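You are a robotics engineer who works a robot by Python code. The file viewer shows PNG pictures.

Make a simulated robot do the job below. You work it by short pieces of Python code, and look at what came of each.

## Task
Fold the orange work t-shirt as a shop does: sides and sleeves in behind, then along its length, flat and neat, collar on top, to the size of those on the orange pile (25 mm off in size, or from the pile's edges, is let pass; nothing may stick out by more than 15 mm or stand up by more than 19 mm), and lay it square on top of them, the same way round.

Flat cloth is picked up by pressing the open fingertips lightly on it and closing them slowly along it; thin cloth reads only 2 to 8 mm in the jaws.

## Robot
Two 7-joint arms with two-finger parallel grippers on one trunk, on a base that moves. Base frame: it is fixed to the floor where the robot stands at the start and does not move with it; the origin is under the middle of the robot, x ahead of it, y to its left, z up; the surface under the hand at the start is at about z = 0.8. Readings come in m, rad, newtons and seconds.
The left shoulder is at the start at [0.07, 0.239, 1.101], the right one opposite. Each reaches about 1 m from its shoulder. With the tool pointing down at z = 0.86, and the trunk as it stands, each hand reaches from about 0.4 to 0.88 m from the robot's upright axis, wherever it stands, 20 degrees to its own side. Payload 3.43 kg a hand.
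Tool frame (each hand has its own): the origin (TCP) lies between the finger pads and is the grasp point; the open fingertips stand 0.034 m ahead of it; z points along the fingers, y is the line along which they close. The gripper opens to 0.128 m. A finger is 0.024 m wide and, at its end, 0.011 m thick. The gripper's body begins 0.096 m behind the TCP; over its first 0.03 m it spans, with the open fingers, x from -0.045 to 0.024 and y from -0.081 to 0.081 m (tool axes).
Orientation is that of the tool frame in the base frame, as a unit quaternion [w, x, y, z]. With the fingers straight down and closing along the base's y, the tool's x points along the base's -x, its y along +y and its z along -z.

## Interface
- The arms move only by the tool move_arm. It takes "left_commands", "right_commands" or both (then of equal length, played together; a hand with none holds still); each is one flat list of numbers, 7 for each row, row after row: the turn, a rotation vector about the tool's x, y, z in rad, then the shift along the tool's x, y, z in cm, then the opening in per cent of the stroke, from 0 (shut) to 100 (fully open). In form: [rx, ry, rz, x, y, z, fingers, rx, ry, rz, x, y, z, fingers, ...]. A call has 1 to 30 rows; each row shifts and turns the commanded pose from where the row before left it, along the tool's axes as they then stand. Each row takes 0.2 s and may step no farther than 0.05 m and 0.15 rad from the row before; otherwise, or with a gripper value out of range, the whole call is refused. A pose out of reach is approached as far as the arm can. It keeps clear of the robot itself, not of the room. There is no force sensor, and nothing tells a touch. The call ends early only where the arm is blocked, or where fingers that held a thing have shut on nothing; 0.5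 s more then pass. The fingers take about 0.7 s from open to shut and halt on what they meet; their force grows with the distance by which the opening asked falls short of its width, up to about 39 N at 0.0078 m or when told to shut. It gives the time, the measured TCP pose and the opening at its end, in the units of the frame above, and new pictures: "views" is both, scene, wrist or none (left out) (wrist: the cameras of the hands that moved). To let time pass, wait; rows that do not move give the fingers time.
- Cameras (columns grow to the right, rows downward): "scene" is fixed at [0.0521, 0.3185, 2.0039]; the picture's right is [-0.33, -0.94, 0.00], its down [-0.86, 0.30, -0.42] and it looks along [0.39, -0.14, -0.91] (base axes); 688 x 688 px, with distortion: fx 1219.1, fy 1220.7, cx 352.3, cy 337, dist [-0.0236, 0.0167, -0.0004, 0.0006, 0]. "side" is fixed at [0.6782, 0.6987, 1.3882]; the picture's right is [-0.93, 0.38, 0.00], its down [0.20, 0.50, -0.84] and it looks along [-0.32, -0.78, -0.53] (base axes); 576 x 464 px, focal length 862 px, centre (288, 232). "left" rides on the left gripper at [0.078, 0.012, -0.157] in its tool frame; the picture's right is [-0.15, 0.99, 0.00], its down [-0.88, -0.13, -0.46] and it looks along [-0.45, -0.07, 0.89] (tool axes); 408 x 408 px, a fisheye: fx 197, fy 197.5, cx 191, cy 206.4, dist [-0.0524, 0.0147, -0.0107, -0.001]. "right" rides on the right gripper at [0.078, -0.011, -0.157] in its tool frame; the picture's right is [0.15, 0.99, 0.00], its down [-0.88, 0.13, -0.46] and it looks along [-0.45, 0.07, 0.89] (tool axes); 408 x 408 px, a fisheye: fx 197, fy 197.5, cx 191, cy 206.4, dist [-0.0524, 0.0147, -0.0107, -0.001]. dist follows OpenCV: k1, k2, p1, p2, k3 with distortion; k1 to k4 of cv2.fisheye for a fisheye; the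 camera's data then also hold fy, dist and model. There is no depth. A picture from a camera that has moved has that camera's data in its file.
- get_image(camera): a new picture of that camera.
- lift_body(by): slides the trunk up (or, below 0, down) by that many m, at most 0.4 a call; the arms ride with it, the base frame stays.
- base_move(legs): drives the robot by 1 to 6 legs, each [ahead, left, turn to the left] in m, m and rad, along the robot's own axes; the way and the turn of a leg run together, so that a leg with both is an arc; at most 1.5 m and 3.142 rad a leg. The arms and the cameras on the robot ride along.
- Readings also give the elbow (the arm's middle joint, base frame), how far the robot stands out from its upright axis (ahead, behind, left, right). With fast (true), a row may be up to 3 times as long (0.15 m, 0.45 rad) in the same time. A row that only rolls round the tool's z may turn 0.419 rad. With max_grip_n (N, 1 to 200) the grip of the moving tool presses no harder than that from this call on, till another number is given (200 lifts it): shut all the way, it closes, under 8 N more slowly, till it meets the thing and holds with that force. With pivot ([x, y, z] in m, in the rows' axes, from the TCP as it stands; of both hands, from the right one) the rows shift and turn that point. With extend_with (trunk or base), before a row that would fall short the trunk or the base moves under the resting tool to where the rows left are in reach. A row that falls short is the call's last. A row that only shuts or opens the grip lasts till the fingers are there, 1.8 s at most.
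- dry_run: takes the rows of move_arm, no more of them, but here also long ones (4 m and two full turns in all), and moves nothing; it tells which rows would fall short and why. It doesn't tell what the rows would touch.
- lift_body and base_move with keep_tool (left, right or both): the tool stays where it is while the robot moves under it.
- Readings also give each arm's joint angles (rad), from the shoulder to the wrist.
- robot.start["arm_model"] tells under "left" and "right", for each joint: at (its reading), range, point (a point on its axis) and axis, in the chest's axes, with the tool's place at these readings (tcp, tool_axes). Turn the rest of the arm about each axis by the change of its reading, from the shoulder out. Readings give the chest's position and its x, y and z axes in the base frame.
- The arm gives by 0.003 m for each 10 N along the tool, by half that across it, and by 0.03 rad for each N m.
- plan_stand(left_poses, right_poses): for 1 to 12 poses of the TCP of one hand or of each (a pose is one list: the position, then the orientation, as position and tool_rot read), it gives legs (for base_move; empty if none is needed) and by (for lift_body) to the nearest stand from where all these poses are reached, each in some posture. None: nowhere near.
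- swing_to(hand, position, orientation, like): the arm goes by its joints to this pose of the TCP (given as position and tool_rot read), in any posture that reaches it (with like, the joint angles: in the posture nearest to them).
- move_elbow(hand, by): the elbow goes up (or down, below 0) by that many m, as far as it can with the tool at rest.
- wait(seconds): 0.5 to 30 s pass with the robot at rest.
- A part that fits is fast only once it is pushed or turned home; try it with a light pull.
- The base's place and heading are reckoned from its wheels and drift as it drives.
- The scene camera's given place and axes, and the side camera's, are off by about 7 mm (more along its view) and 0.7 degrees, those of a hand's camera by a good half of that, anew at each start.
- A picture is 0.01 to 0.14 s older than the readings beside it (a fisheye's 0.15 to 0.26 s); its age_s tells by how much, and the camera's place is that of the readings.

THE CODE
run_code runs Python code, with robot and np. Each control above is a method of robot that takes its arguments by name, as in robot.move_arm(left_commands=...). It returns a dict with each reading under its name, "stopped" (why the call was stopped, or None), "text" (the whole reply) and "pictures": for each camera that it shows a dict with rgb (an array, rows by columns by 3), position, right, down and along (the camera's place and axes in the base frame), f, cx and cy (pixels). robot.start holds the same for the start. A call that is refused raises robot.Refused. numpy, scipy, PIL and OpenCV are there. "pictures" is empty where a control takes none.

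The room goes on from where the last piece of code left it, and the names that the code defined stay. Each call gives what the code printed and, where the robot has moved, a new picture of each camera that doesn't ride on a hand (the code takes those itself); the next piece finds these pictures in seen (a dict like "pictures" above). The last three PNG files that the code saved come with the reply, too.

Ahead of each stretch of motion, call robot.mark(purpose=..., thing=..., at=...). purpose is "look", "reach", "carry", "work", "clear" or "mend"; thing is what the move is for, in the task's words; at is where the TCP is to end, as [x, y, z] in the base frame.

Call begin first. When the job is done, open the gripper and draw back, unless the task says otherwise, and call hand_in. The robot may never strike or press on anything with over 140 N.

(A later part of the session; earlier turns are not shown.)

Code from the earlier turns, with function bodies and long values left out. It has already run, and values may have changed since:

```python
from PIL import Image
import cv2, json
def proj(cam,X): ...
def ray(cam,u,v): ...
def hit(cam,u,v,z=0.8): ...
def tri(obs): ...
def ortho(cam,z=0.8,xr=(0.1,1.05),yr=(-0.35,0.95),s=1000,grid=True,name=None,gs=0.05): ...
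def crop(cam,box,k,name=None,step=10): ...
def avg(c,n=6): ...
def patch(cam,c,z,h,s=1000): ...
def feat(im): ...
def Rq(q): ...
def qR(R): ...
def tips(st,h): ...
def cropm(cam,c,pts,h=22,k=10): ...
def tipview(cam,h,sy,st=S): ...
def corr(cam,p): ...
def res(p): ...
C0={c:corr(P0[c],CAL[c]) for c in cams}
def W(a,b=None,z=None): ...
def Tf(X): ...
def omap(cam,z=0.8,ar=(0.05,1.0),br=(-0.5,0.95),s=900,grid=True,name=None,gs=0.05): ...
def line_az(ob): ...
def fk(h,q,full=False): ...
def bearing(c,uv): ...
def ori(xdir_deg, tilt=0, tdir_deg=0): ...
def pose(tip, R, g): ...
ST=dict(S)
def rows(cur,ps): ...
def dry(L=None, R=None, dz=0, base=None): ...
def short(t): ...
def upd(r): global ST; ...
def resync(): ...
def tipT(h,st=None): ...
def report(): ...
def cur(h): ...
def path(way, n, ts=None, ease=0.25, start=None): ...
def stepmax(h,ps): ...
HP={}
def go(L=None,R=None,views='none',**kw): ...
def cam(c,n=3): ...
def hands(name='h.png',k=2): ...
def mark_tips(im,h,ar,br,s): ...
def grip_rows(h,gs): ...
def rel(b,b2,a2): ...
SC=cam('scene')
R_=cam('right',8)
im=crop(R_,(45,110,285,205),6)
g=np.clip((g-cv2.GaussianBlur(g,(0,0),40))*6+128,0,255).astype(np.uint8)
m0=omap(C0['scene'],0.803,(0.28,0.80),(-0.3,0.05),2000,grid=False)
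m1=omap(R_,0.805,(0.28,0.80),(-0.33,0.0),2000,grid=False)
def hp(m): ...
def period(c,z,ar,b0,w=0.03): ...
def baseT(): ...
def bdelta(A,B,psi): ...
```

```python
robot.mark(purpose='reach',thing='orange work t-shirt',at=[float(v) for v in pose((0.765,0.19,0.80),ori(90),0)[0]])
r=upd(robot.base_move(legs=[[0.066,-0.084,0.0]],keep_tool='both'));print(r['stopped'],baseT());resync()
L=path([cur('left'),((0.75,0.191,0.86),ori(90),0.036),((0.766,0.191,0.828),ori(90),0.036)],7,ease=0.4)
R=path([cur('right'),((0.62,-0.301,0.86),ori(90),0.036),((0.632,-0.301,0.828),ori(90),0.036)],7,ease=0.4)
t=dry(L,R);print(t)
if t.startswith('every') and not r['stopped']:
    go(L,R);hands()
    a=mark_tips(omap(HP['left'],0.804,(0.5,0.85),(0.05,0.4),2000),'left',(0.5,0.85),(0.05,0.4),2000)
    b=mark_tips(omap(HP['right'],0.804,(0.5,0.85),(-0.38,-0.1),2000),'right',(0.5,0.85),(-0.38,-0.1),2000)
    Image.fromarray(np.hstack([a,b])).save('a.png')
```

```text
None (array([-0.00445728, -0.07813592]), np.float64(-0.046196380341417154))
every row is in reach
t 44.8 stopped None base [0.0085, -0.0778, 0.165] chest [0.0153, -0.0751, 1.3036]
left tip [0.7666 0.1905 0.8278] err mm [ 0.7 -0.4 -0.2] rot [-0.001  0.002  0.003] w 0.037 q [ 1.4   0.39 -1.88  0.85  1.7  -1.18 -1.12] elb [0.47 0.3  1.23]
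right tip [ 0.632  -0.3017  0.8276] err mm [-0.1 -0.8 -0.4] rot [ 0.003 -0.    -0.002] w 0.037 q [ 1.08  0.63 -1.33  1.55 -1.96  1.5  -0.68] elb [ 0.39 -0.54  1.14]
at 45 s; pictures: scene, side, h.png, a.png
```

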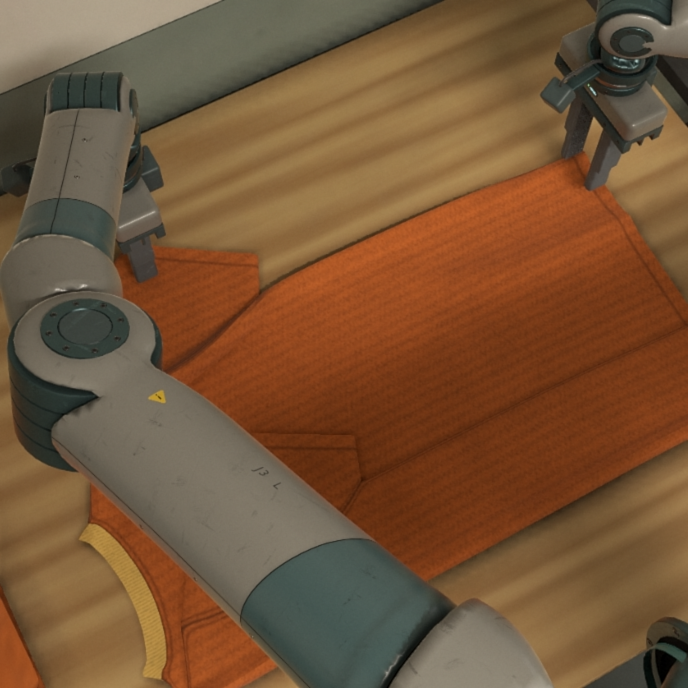

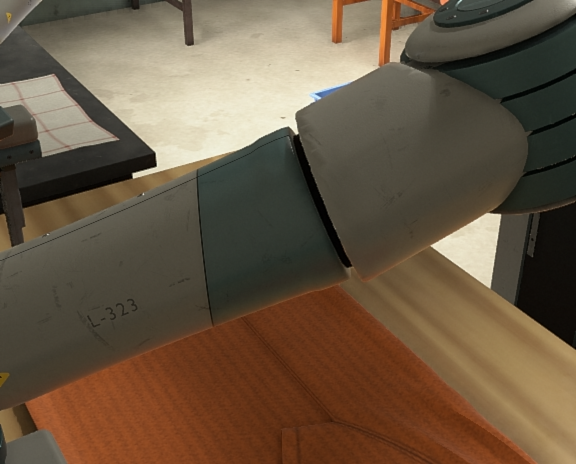

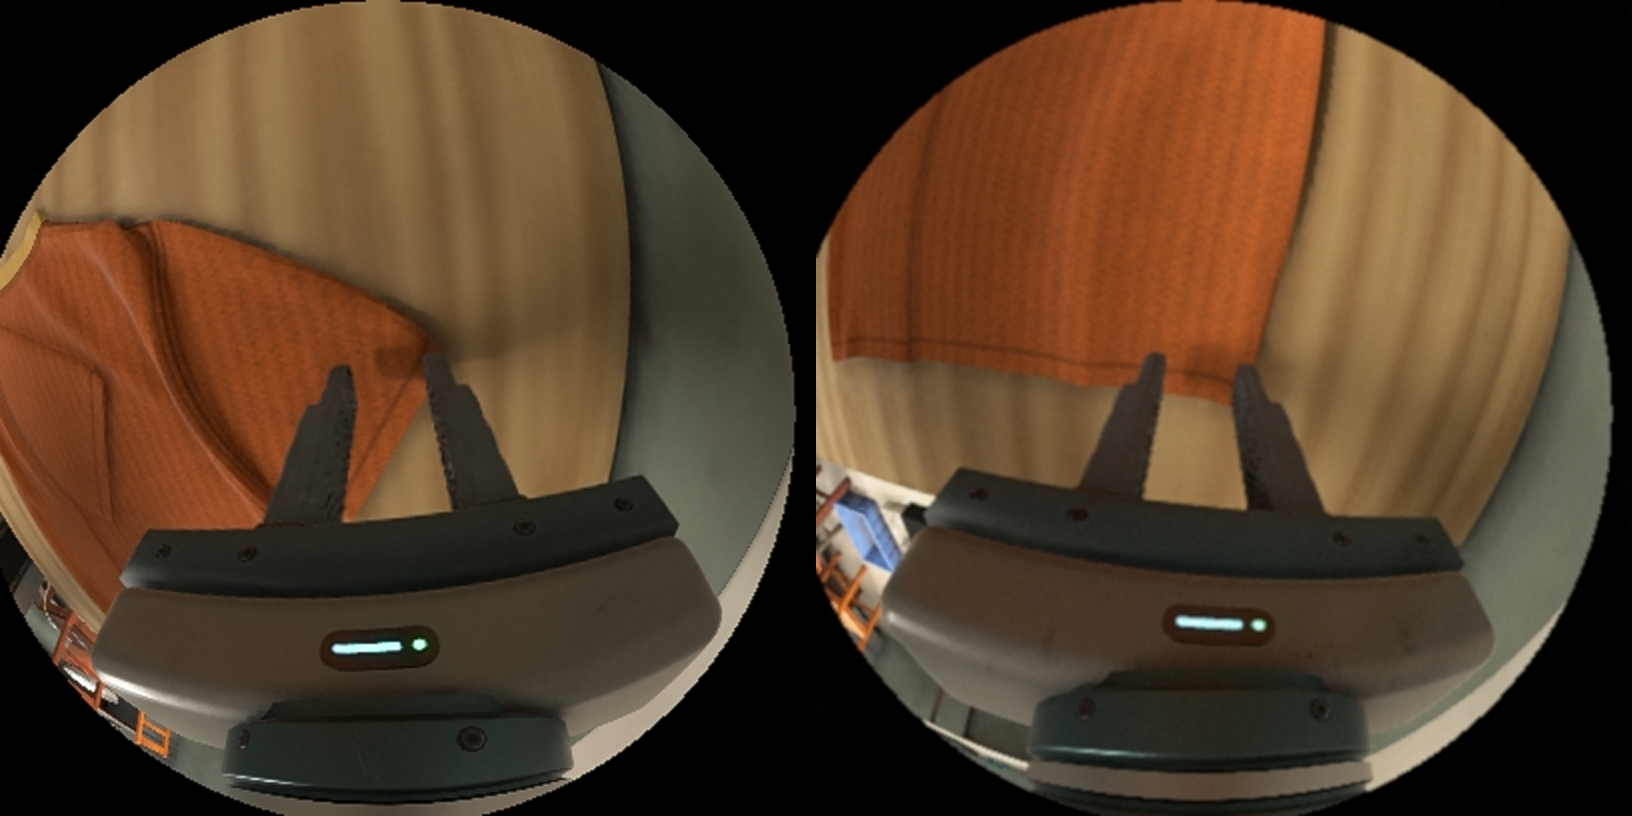

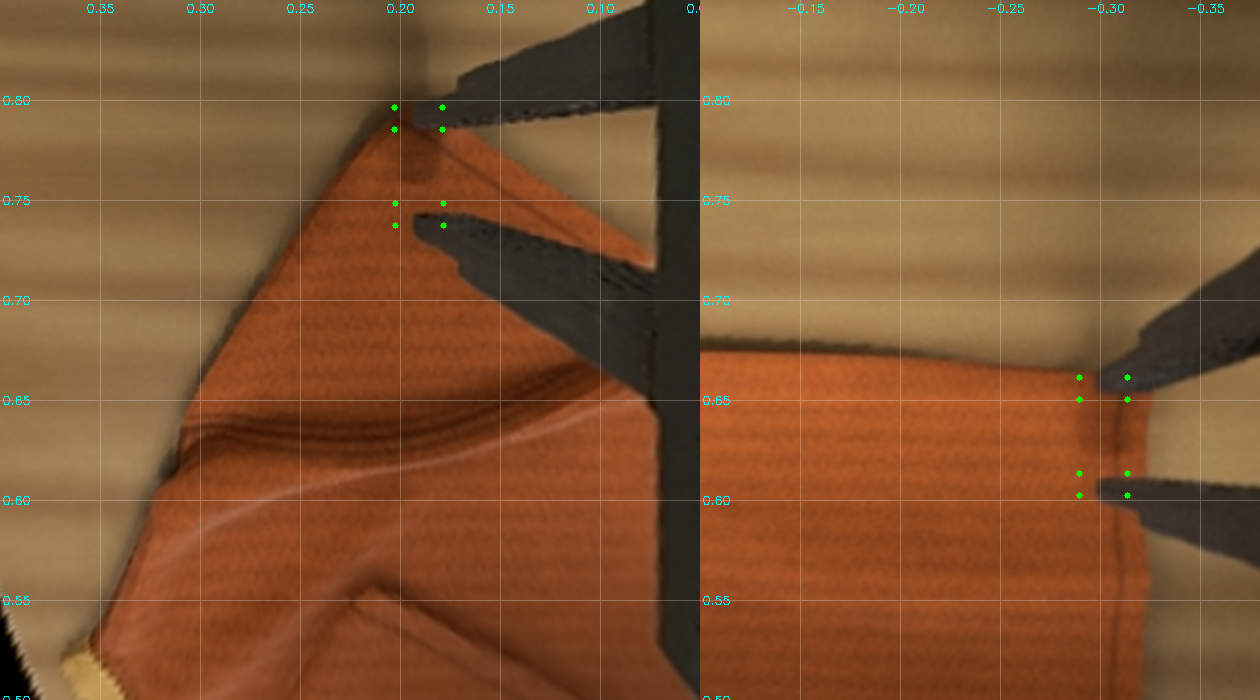

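```python
def pinch(h,tip,R,g0,n_down=4,gs=None):
    ps=path([cur(h),(tip,R,g0)],n_down,ease=0.5)
    gs=gs or [g for g in np.arange(g0-0.005,0.009,-0.005)]+[0.0,0.0]
    for i,g in enumerate(gs): ps.append(pose(np.array(tip)+[0,0,-0.0001*(i+1)],R,g))
    return ps
L=pinch('left',(0.764,0.192,0.801),ori(90),0.036);R=pinch('right',(0.631,-0.302,0.801),ori(90),0.036)
go(L,R);hands()
```

```text
t 52.6 stopped None base [0.0085, -0.0778, 0.165] chest [0.0138, -0.0753, 1.3035]
left tip [0.7652 0.1913 0.8033] err mm [ 1.1 -0.6  3. ] rot [-0.    -0.003  0.003] w 0.0026 q [ 1.36  0.38 -1.87  0.8   1.69 -1.15 -1.14] elb [0.46 0.29 1.21]
right tip [ 0.631  -0.3019  0.8028] err mm [0.  0.  2.5] rot [ 0.003 -0.    -0.   ] w 0.0037 q [ 1.05  0.62 -1.34  1.51 -1.99  1.45 -0.7 ] elb [ 0.39 -0.54  1.13]
at 53 s; pictures: scene, side, h.png
```

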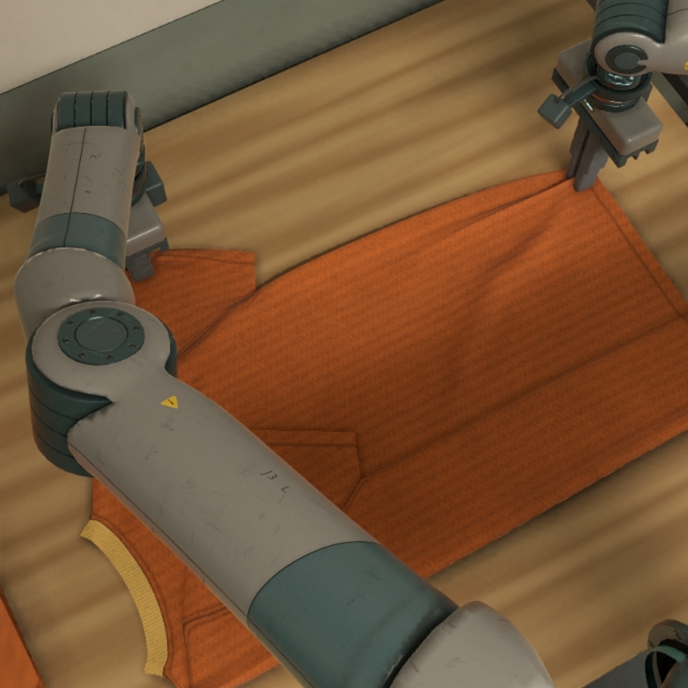

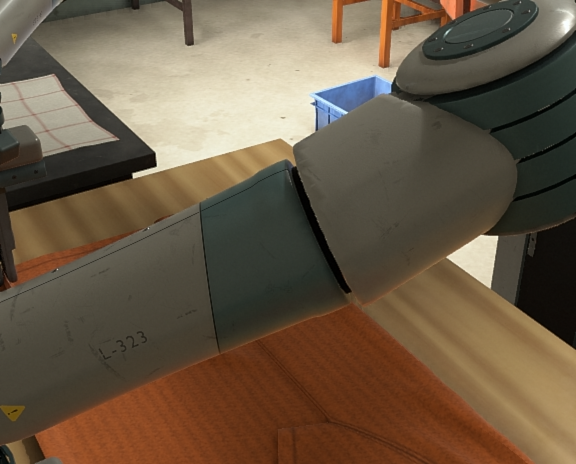

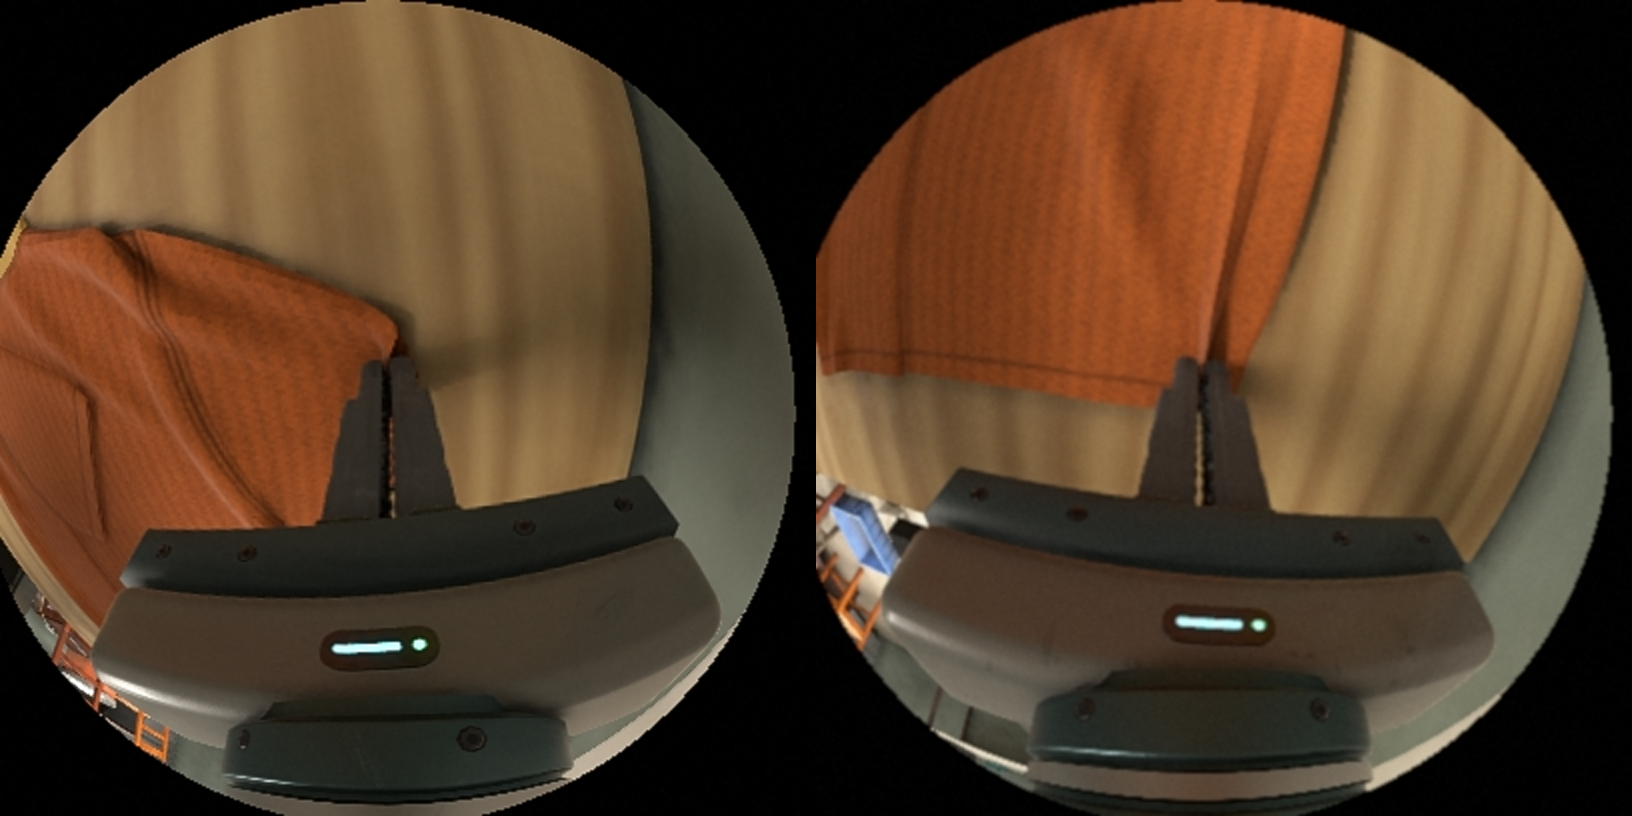

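```python
SC=cam('scene')
omap(SC,0.806,(0.25,0.85),(-0.4,0.45),1500,name='a.png')
a=mark_tips(omap(HP['left'],0.804,(0.45,0.85),(0.05,0.4),2000),'left',(0.45,0.85),(0.05,0.4),2000)
b=mark_tips(omap(HP['right'],0.805,(0.28,0.68),(-0.38,-0.1),2000),'right',(0.28,0.68),(-0.38,-0.1),2000)
n=min(len(a),len(b));Image.fromarray(np.hstack([a[:n],b[:n]])).save('b.png')
crop(HP['left'],(140,130,240,230),8,'c.png')
```

```text
at 53 s; pictures: a.png, b.png, c.png
```

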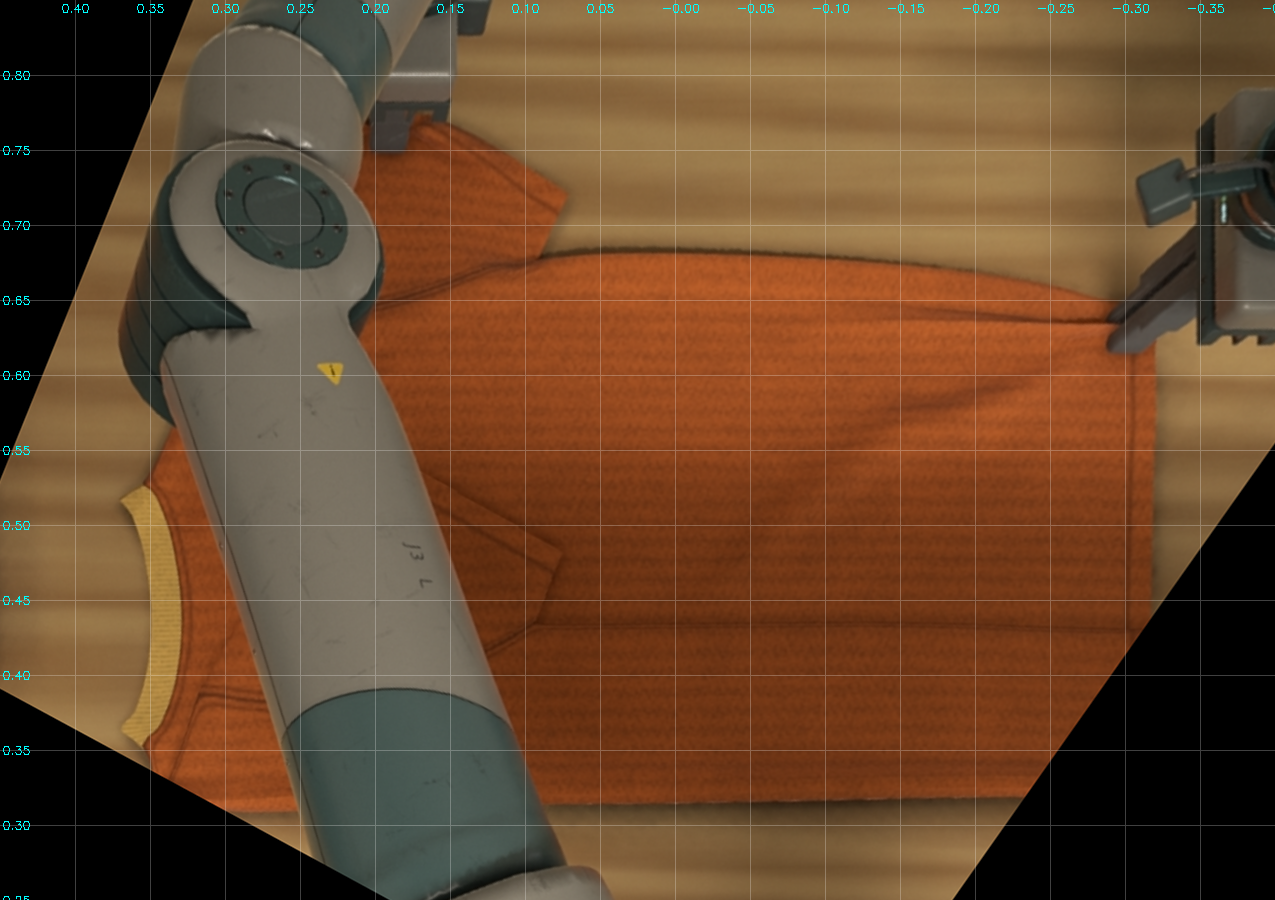

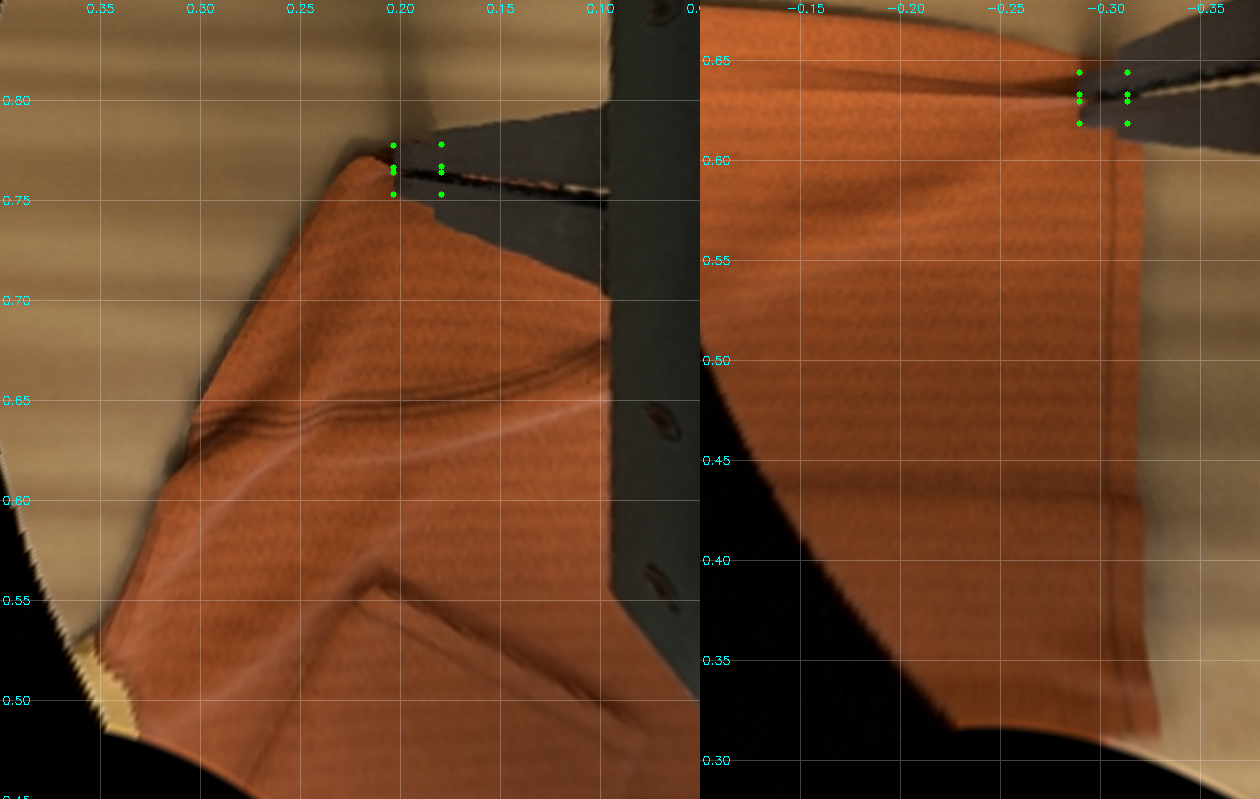

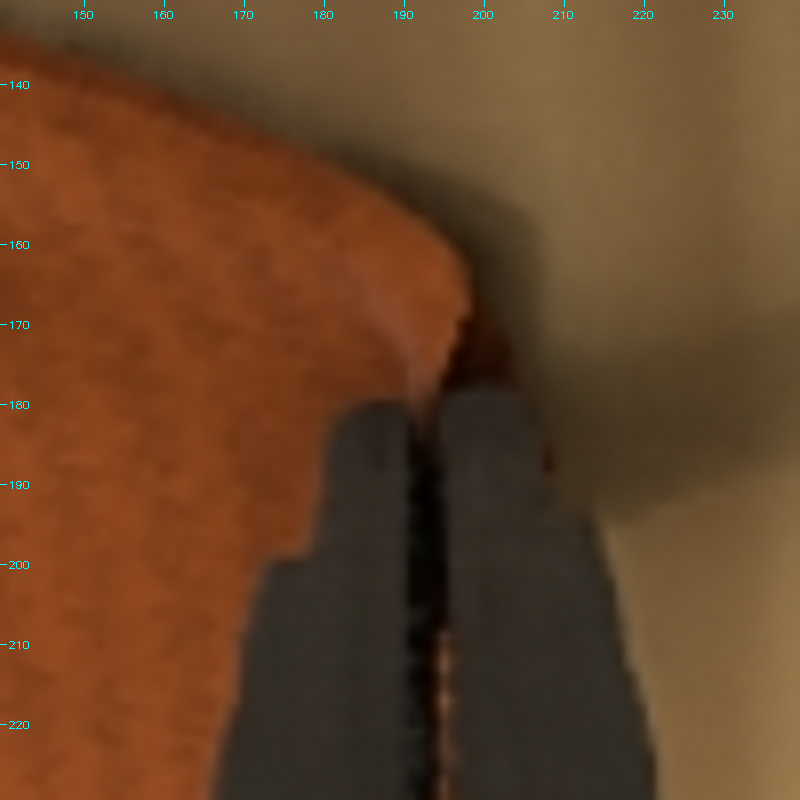

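```python
ts=[0,1,2,3,4,5,5.8]
lw=[(0.738,0.872,0),(0.665,0.94,3),(0.578,0.962,8),(0.485,0.922,14),(0.428,0.862,18),(0.408,0.826,20)]
rw=[(0.622,0.826,0),(0.595,0.852,6),(0.565,0.864,16),(0.543,0.855,26),(0.535,0.836,33),(0.534,0.82,36)]
L=path([cur('left')]+[((a,0.191,z),ori(90,t),0) for a,z,t in lw],24,ts=ts,ease=0.15)
R=path([cur('right')]+[((a,-0.302,z),ori(90,t),0) for a,z,t in rw],24,ts=ts,ease=0.15)
print(stepmax('left',L),stepmax('right',R));t=dry(L,R);print(t)
if t.startswith('every'):
    robot.mark(purpose='work',thing='orange work t-shirt',at=[float(v) for v in L[-1][0]])
    go(L,R);hands()
    SC=cam('scene');omap(SC,0.808,(0.25,0.85),(-0.4,0.45),1500,name='a.png')
```

```text
(np.float64(0.029), np.float64(3.09)) (np.float64(0.048), np.float64(1.19))
right hand would fall short: row 24 (row 24: joint 5 at its end (1 is at the shoulder); short by 0.004 m and 0.017 rad; another posture of the arm reaches the last pose; with extend_with the robot looks for a place from which the rows are in reach)
at 53 s; pictures: scene, side
```

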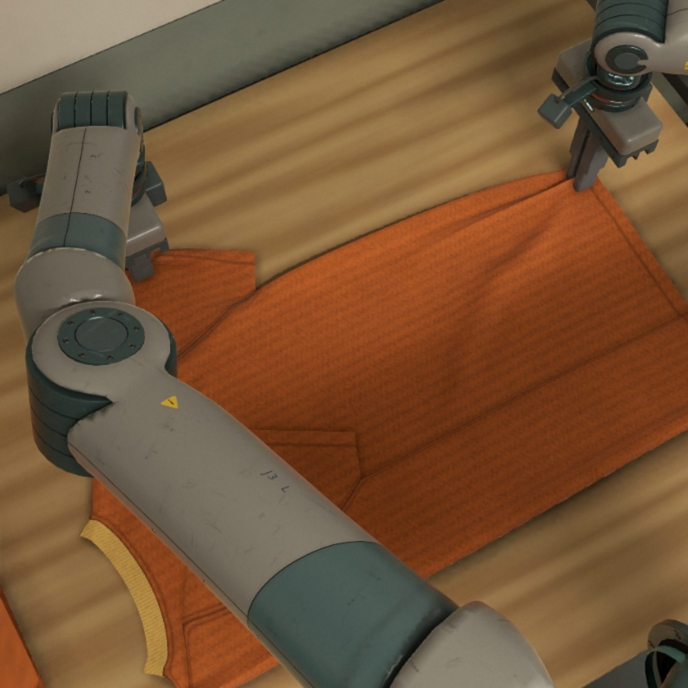

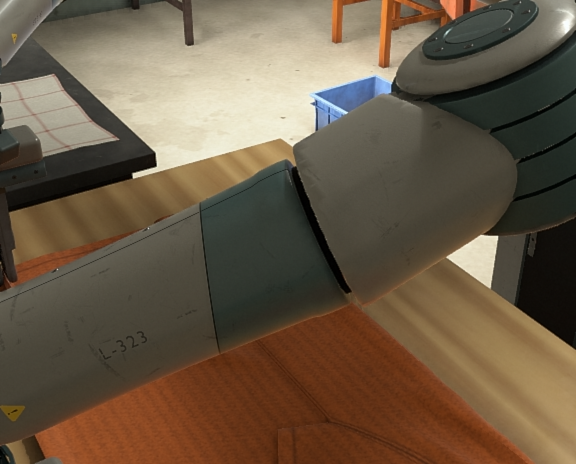

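```python
rw=[(0.622,0.826,0),(0.595,0.852,6),(0.565,0.864,14),(0.543,0.855,22),(0.535,0.836,28),(0.534,0.82,30)]
R=path([cur('right')]+[((a,-0.302,z),ori(90,t),0) for a,z,t in rw],24,ts=ts,ease=0.15)
t=dry(L,R);print(t)
if t.startswith('every'):
    robot.mark(purpose='work',thing='orange work t-shirt',at=[float(v) for v in L[-1][0]])
    go(L,R);hands()
    SC=cam('scene');omap(SC,0.808,(0.25,0.85),(-0.4,0.45),1500,name='a.png')
```

```text
every row is in reach
t 58.6 stopped None base [0.0085, -0.0778, 0.165] chest [0.0127, -0.075, 1.3025]
left tip [0.4074 0.1904 0.8257] err mm [-0.6 -0.7 -0.3] rot [ 0.002 -0.002  0.001] w 0.0026 q [ 1.3   0.97 -2.14  2.45  0.45 -1.29  0.21] elb [0.32 0.5  1.21]
right tip [ 0.5337 -0.3021  0.8199] err mm [-0.3 -0.1 -0. ] rot [0.001 0.002 0.   ] w 0.0033 q [ 0.81  0.87 -1.42  2.2  -2.74  1.39 -0.18] elb [ 0.29 -0.62  1.1 ]
at 59 s; pictures: scene, side, h.png, a.png
```

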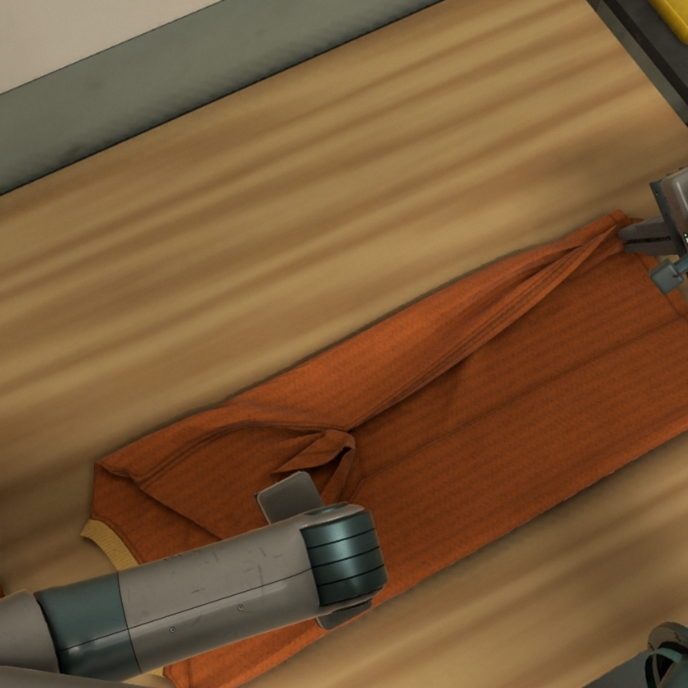

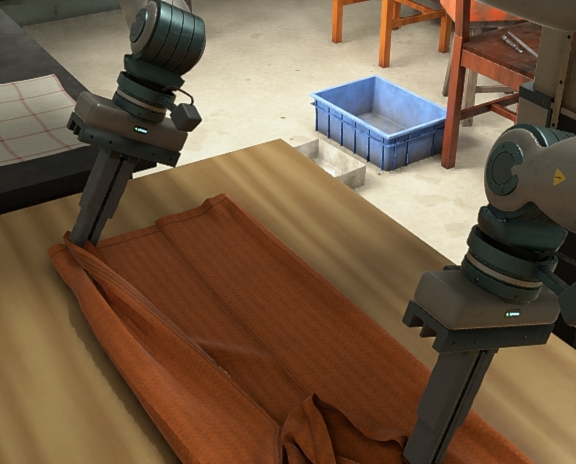

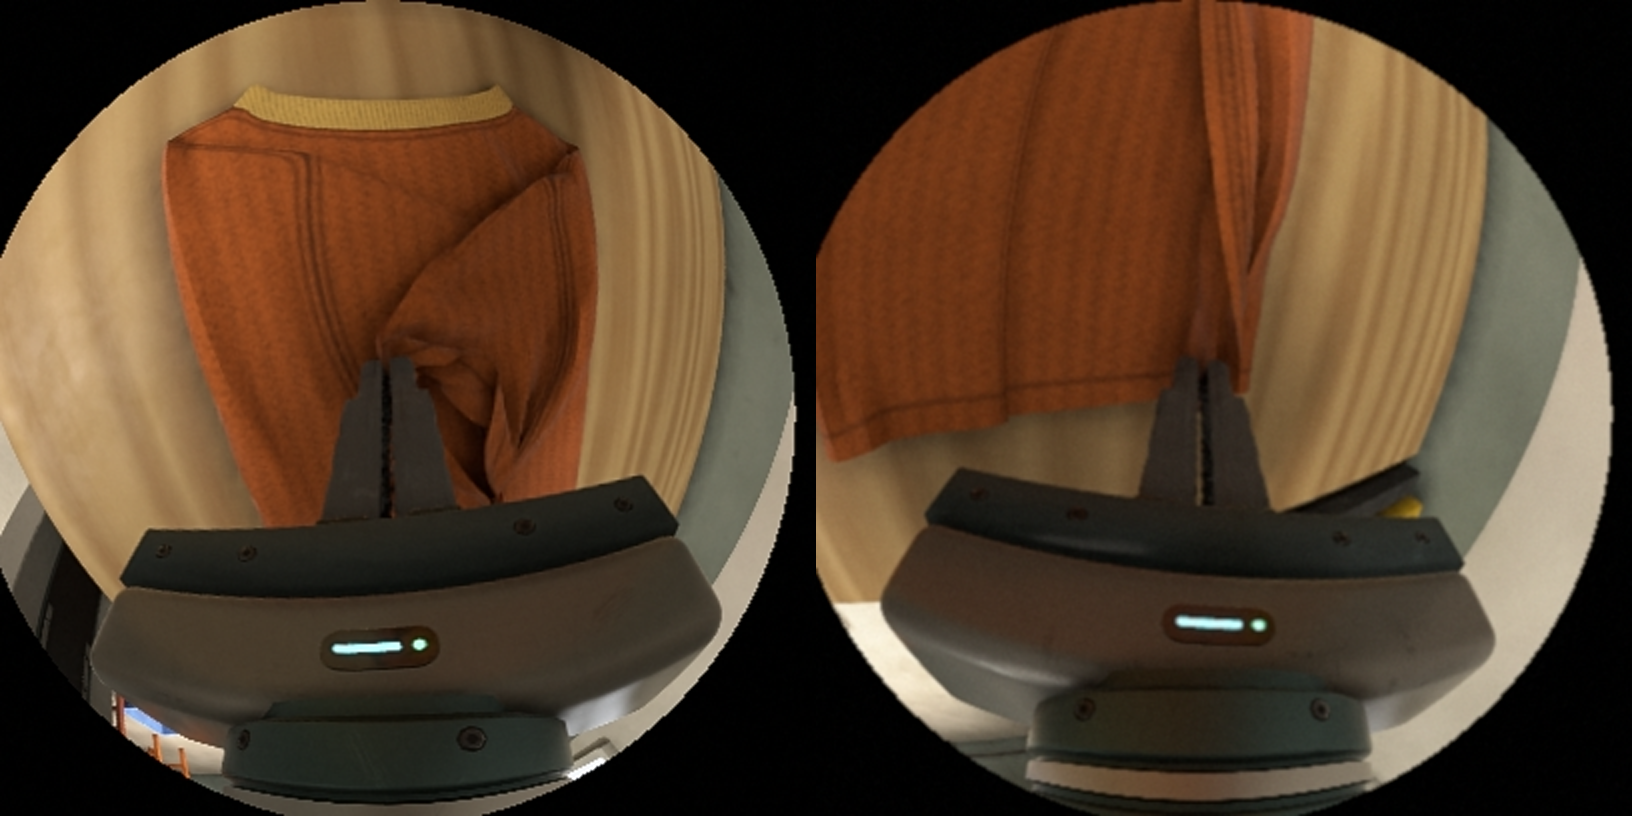

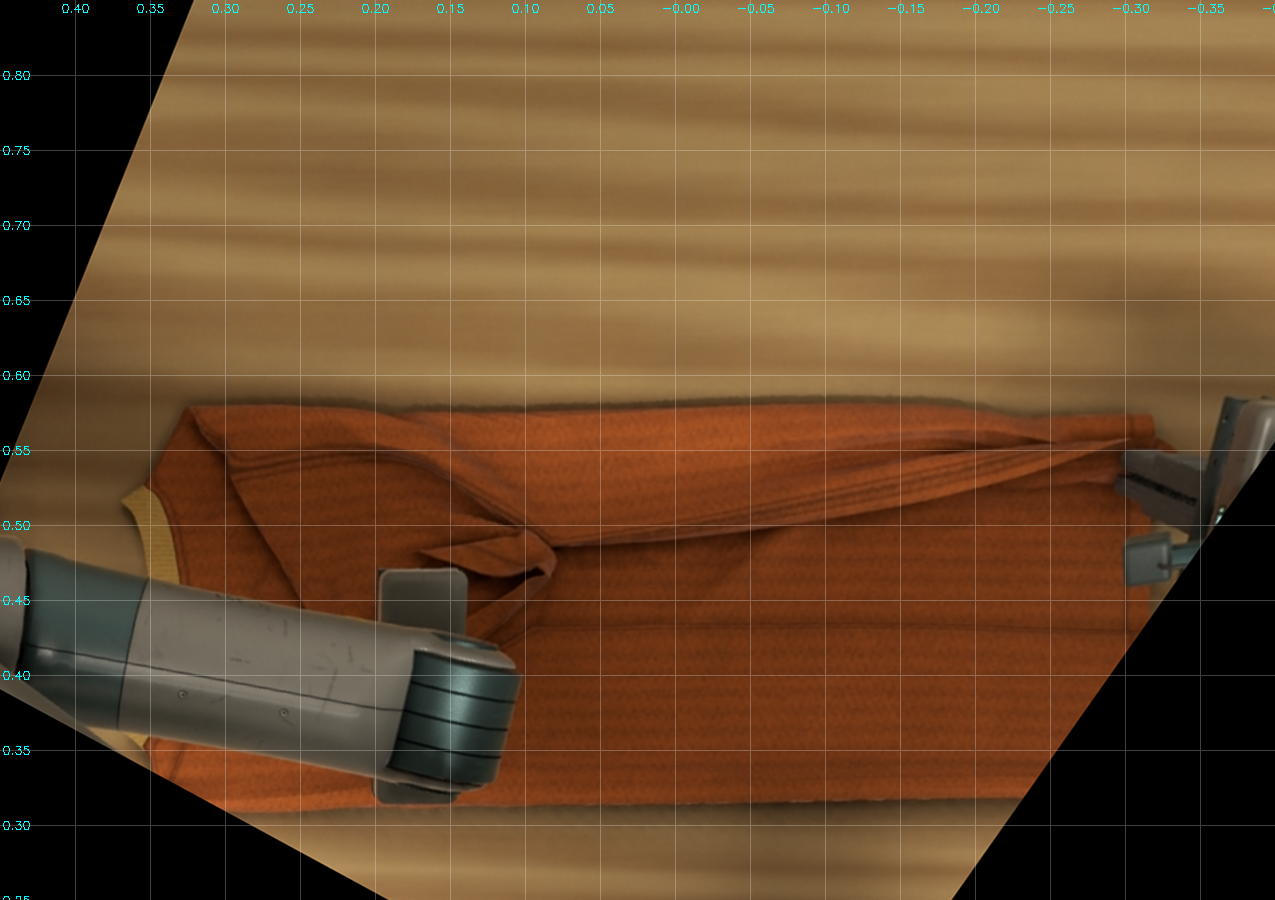

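```python
SD=cam('side')
crop(SC,(80,370,420,580),4,'a.png',step=20)
Image.fromarray(np.hstack([crop(HP['left'],(160,60,320,265),5),crop(SD,(240,330,440,464),5).repeat(1,0)[:,:700].copy() if False else np.pad(crop(SD,(260,330,420,464),5),((0,355),(0,0),(0,0)))])).save('b.png')
Image.fromarray(np.hstack([crop(SD,(30,180,250,400),4),np.pad(crop(HP['right'],(160,0,270,220),4),((0,0),(0,0),(0,0)))])).save('c.png')
```

```text
at 59 s; pictures: a.png, b.png, c.png
```

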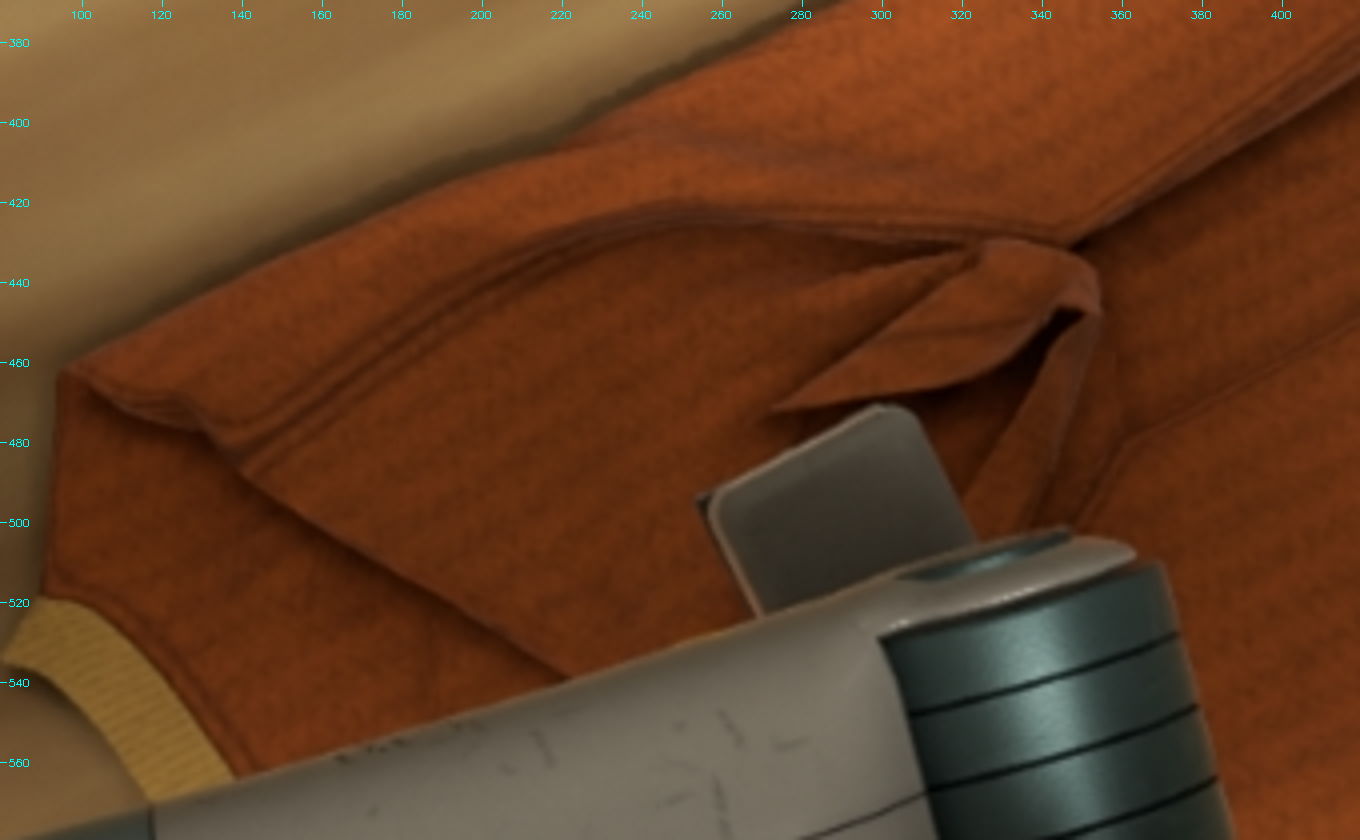

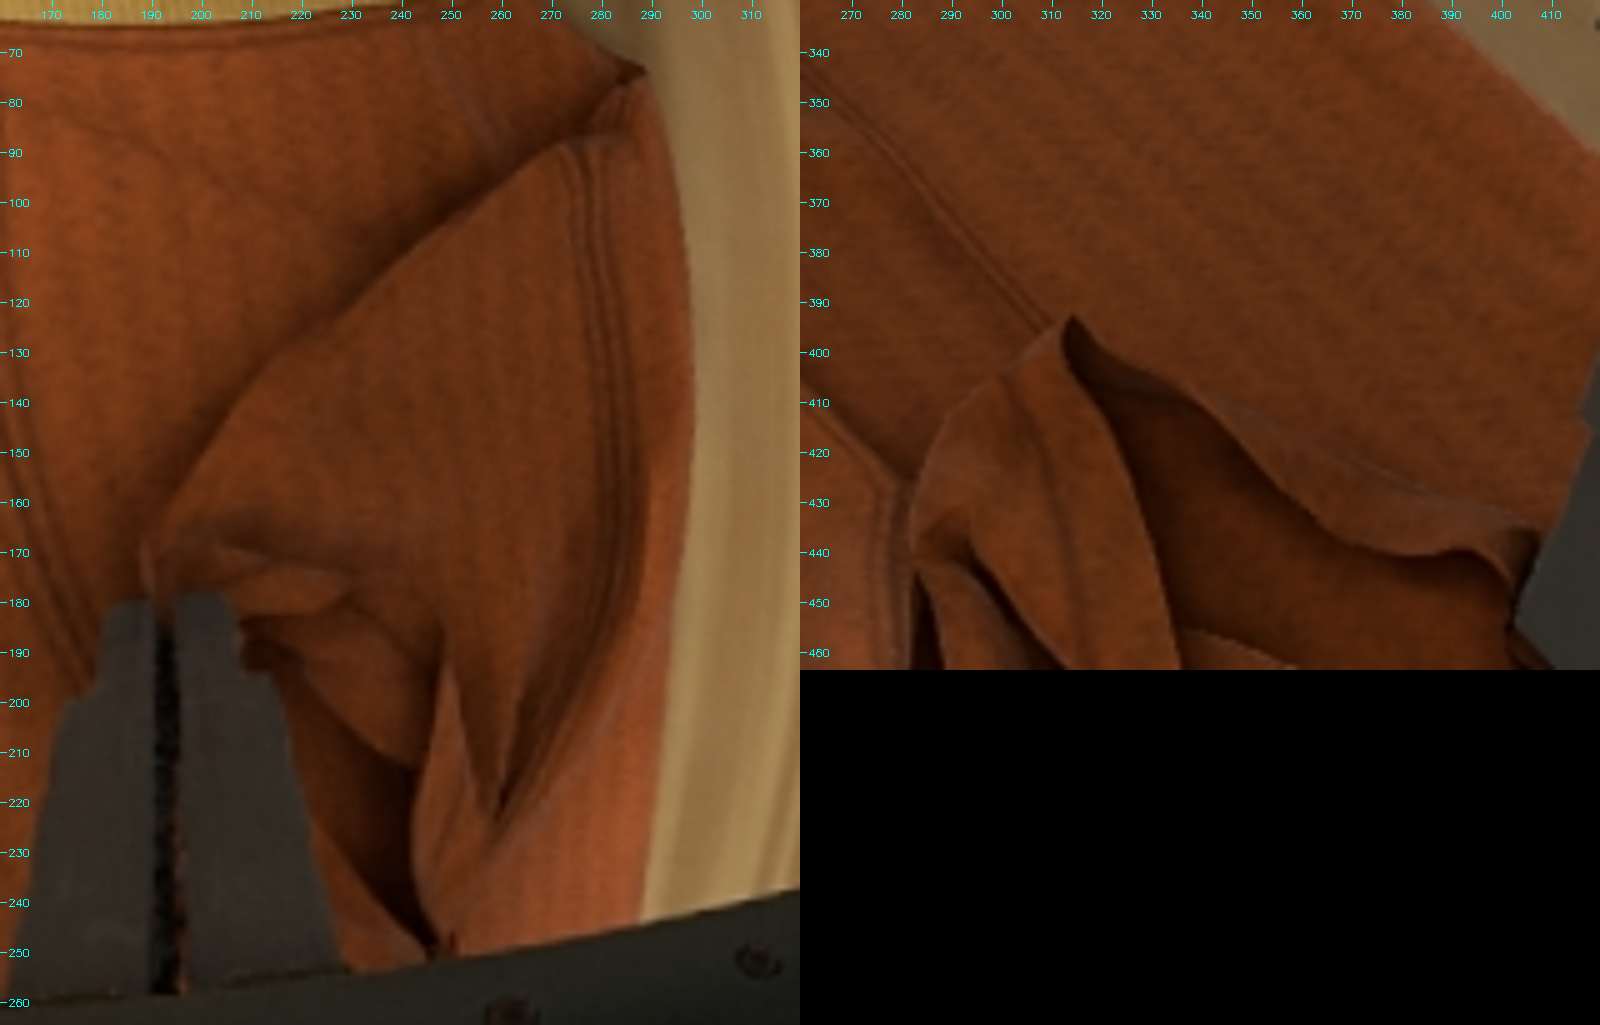

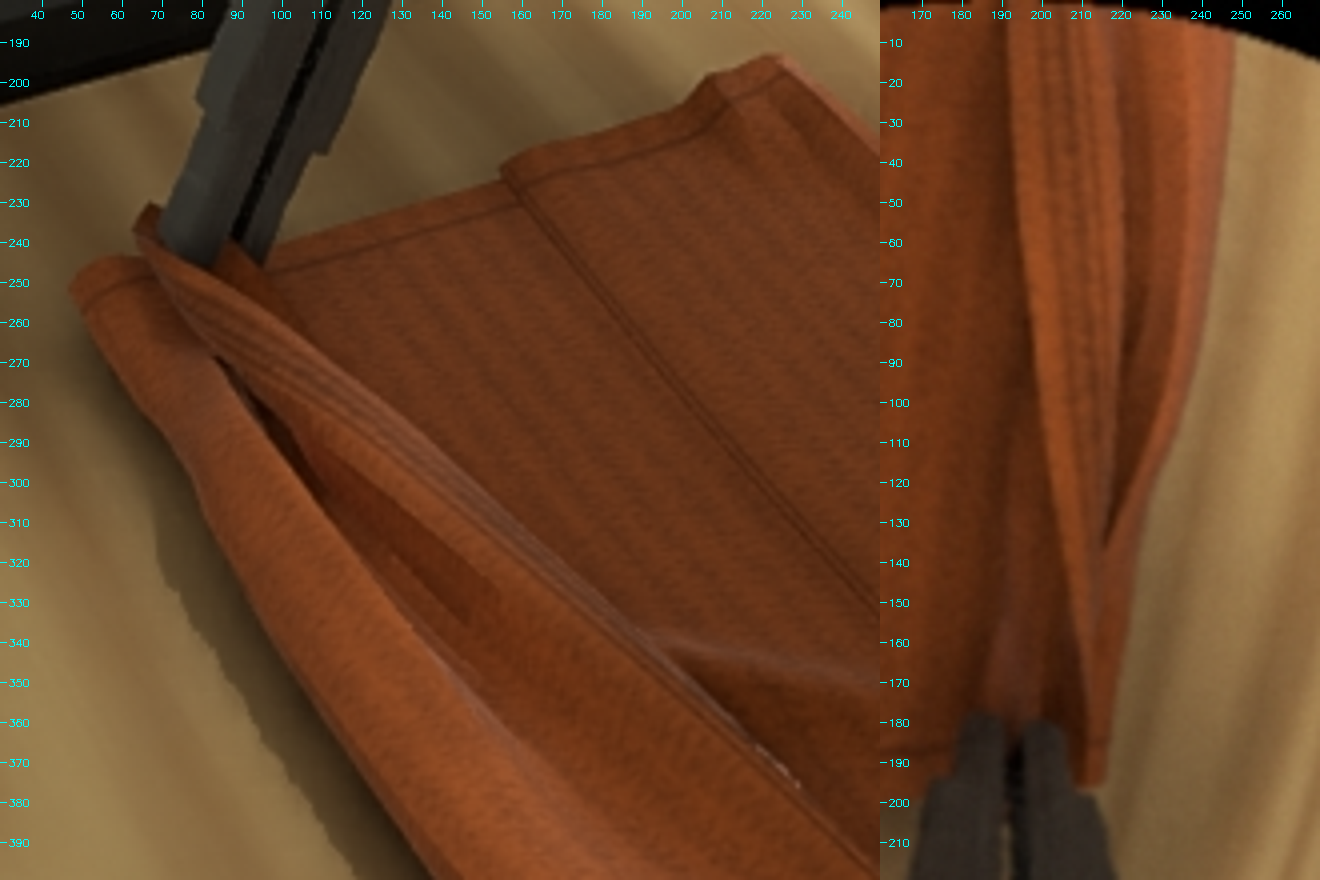

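```python
Lc,Rc=HP['left'],HP['right']
for nm,ob in[('low corner',[(SC,349,447),(SD,314,393)]),('spike',[(SC,273,472),(Lc,249,188)]),('pleat root',[(SC,323,433),(SD,283,443),(Lc,259,224)]),
 ('armpit',[(SC,347,430),(SD,282,428)]),('shoulder pt',[(SC,142,487),(Lc,274,89)]),('sh corner',[(SC,95,462),(Lc,289,74)]),('hem tail',[(SC,628,222),(SD,65,234),(Rc,214,196)]),('hem fold',[(SC,622,211),(SD,50,247)]),
 ('hem near corner',[(SD,223,194),(Rc,8,231)]),('hem flap1 corner',[(SD,156,221),(Rc,95,211)]),('1st armpit',[(SC,361,479),(SD,331,421)])]:
    X,e=tri(ob);print(nm,np.round(Tf(X),3),e)
crop(SC,(480,170,688,330),6,'a.png')
```

```text
low corner [0.456 0.096 0.852] [array([ 0. , -0.1]), array([0.1, 0. ])]
spike [0.478 0.172 0.822] [array([-0.4, -0.2]), array([-0.3,  0.3])]
pleat root [0.495 0.108 0.82 ] [array([-2.7, -2.3]), array([0.9, 0.8]), array([-1.7,  1.8])]
armpit [0.484 0.083 0.813] [array([-0.5,  1.4]), array([-1.4, -0.8])]
shoulder pt [0.524 0.294 0.831] [array([ 0.1, -0.1]), array([-0. , -0.1])]
sh corner [0.577 0.324 0.814] [array([ 0.6, -0.6]), array([-0.2, -0.5])]
hem tail [ 0.548 -0.303  0.837] [array([-1.2, -3.8]), array([ 1.9, -0.1]), array([-2.3, -0.4])]
hem fold [ 0.567 -0.315  0.817] [array([ 0.2, -1.1]), array([0.9, 0.5])]
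hem near corner [ 0.325 -0.327  0.812] [array([-0.2,  0.1]), array([-0.2,  0. ])]
hem flap1 corner [ 0.429 -0.318  0.809] [array([-1.5, -0.4]), array([-1.6, -1. ])]
1st armpit [0.434 0.093 0.803] [array([-0.1,  0.1]), array([-0.1, -0.1])]
at 59 s; pictures: a.png
```

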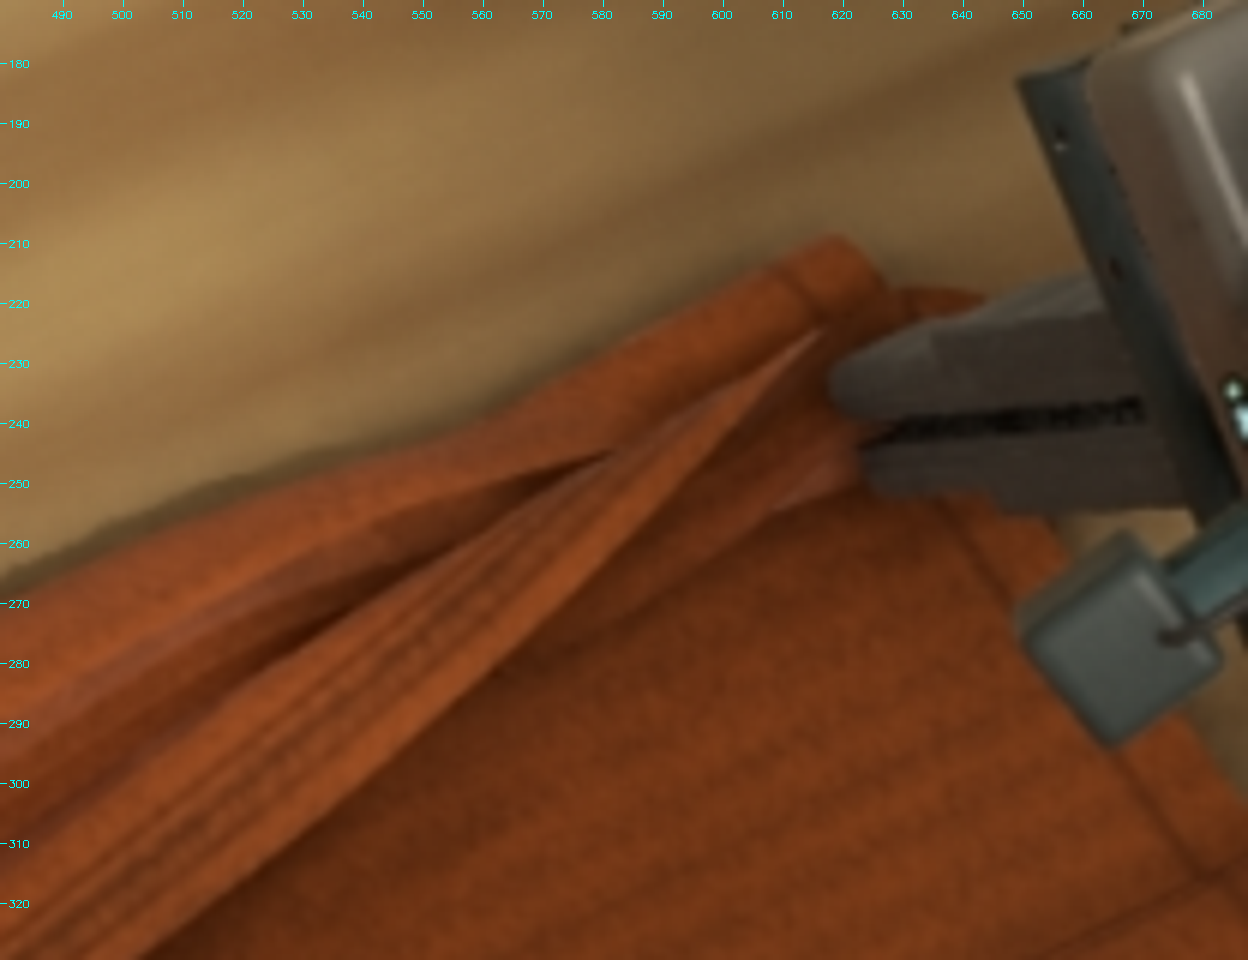

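```python
L=path([cur('left'),((0.395,0.192,0.822),ori(90,16),0),((0.386,0.193,0.814),ori(90,13),0)],5,ease=0.3)
R=path([cur('right'),((0.533,-0.302,0.814),ori(90,30),0)],5,ease=0.3)
t=dry(L,R);print(t)
if t.startswith('every'):
    robot.mark(purpose='work',thing='orange work t-shirt',at=[float(v) for v in L[-1][0]])
    go(L,R);hands()
    SC=cam('scene');omap(SC,0.81,(0.25,0.65),(-0.4,0.45),1600,name='a.png')
```

```text
every row is in reach
t 60.7 stopped None base [0.0085, -0.0778, 0.165] chest [0.0127, -0.075, 1.3025]
left tip [0.3853 0.1918 0.8135] err mm [-0.7 -1.1 -0.5] rot [-0.003  0.001  0.002] w 0.0026 q [ 1.31  0.96 -2.15  2.42  0.6  -1.23  0.16] elb [0.32 0.5  1.22]
right tip [ 0.5331 -0.3024  0.8143] err mm [ 0.1 -0.4  0.3] rot [ 0.001 -0.001  0.   ] w 0.0033 q [ 0.8   0.86 -1.42  2.19 -2.75  1.38 -0.18] elb [ 0.29 -0.62  1.1 ]
at 61 s; pictures: scene, side, h.png, a.png
```

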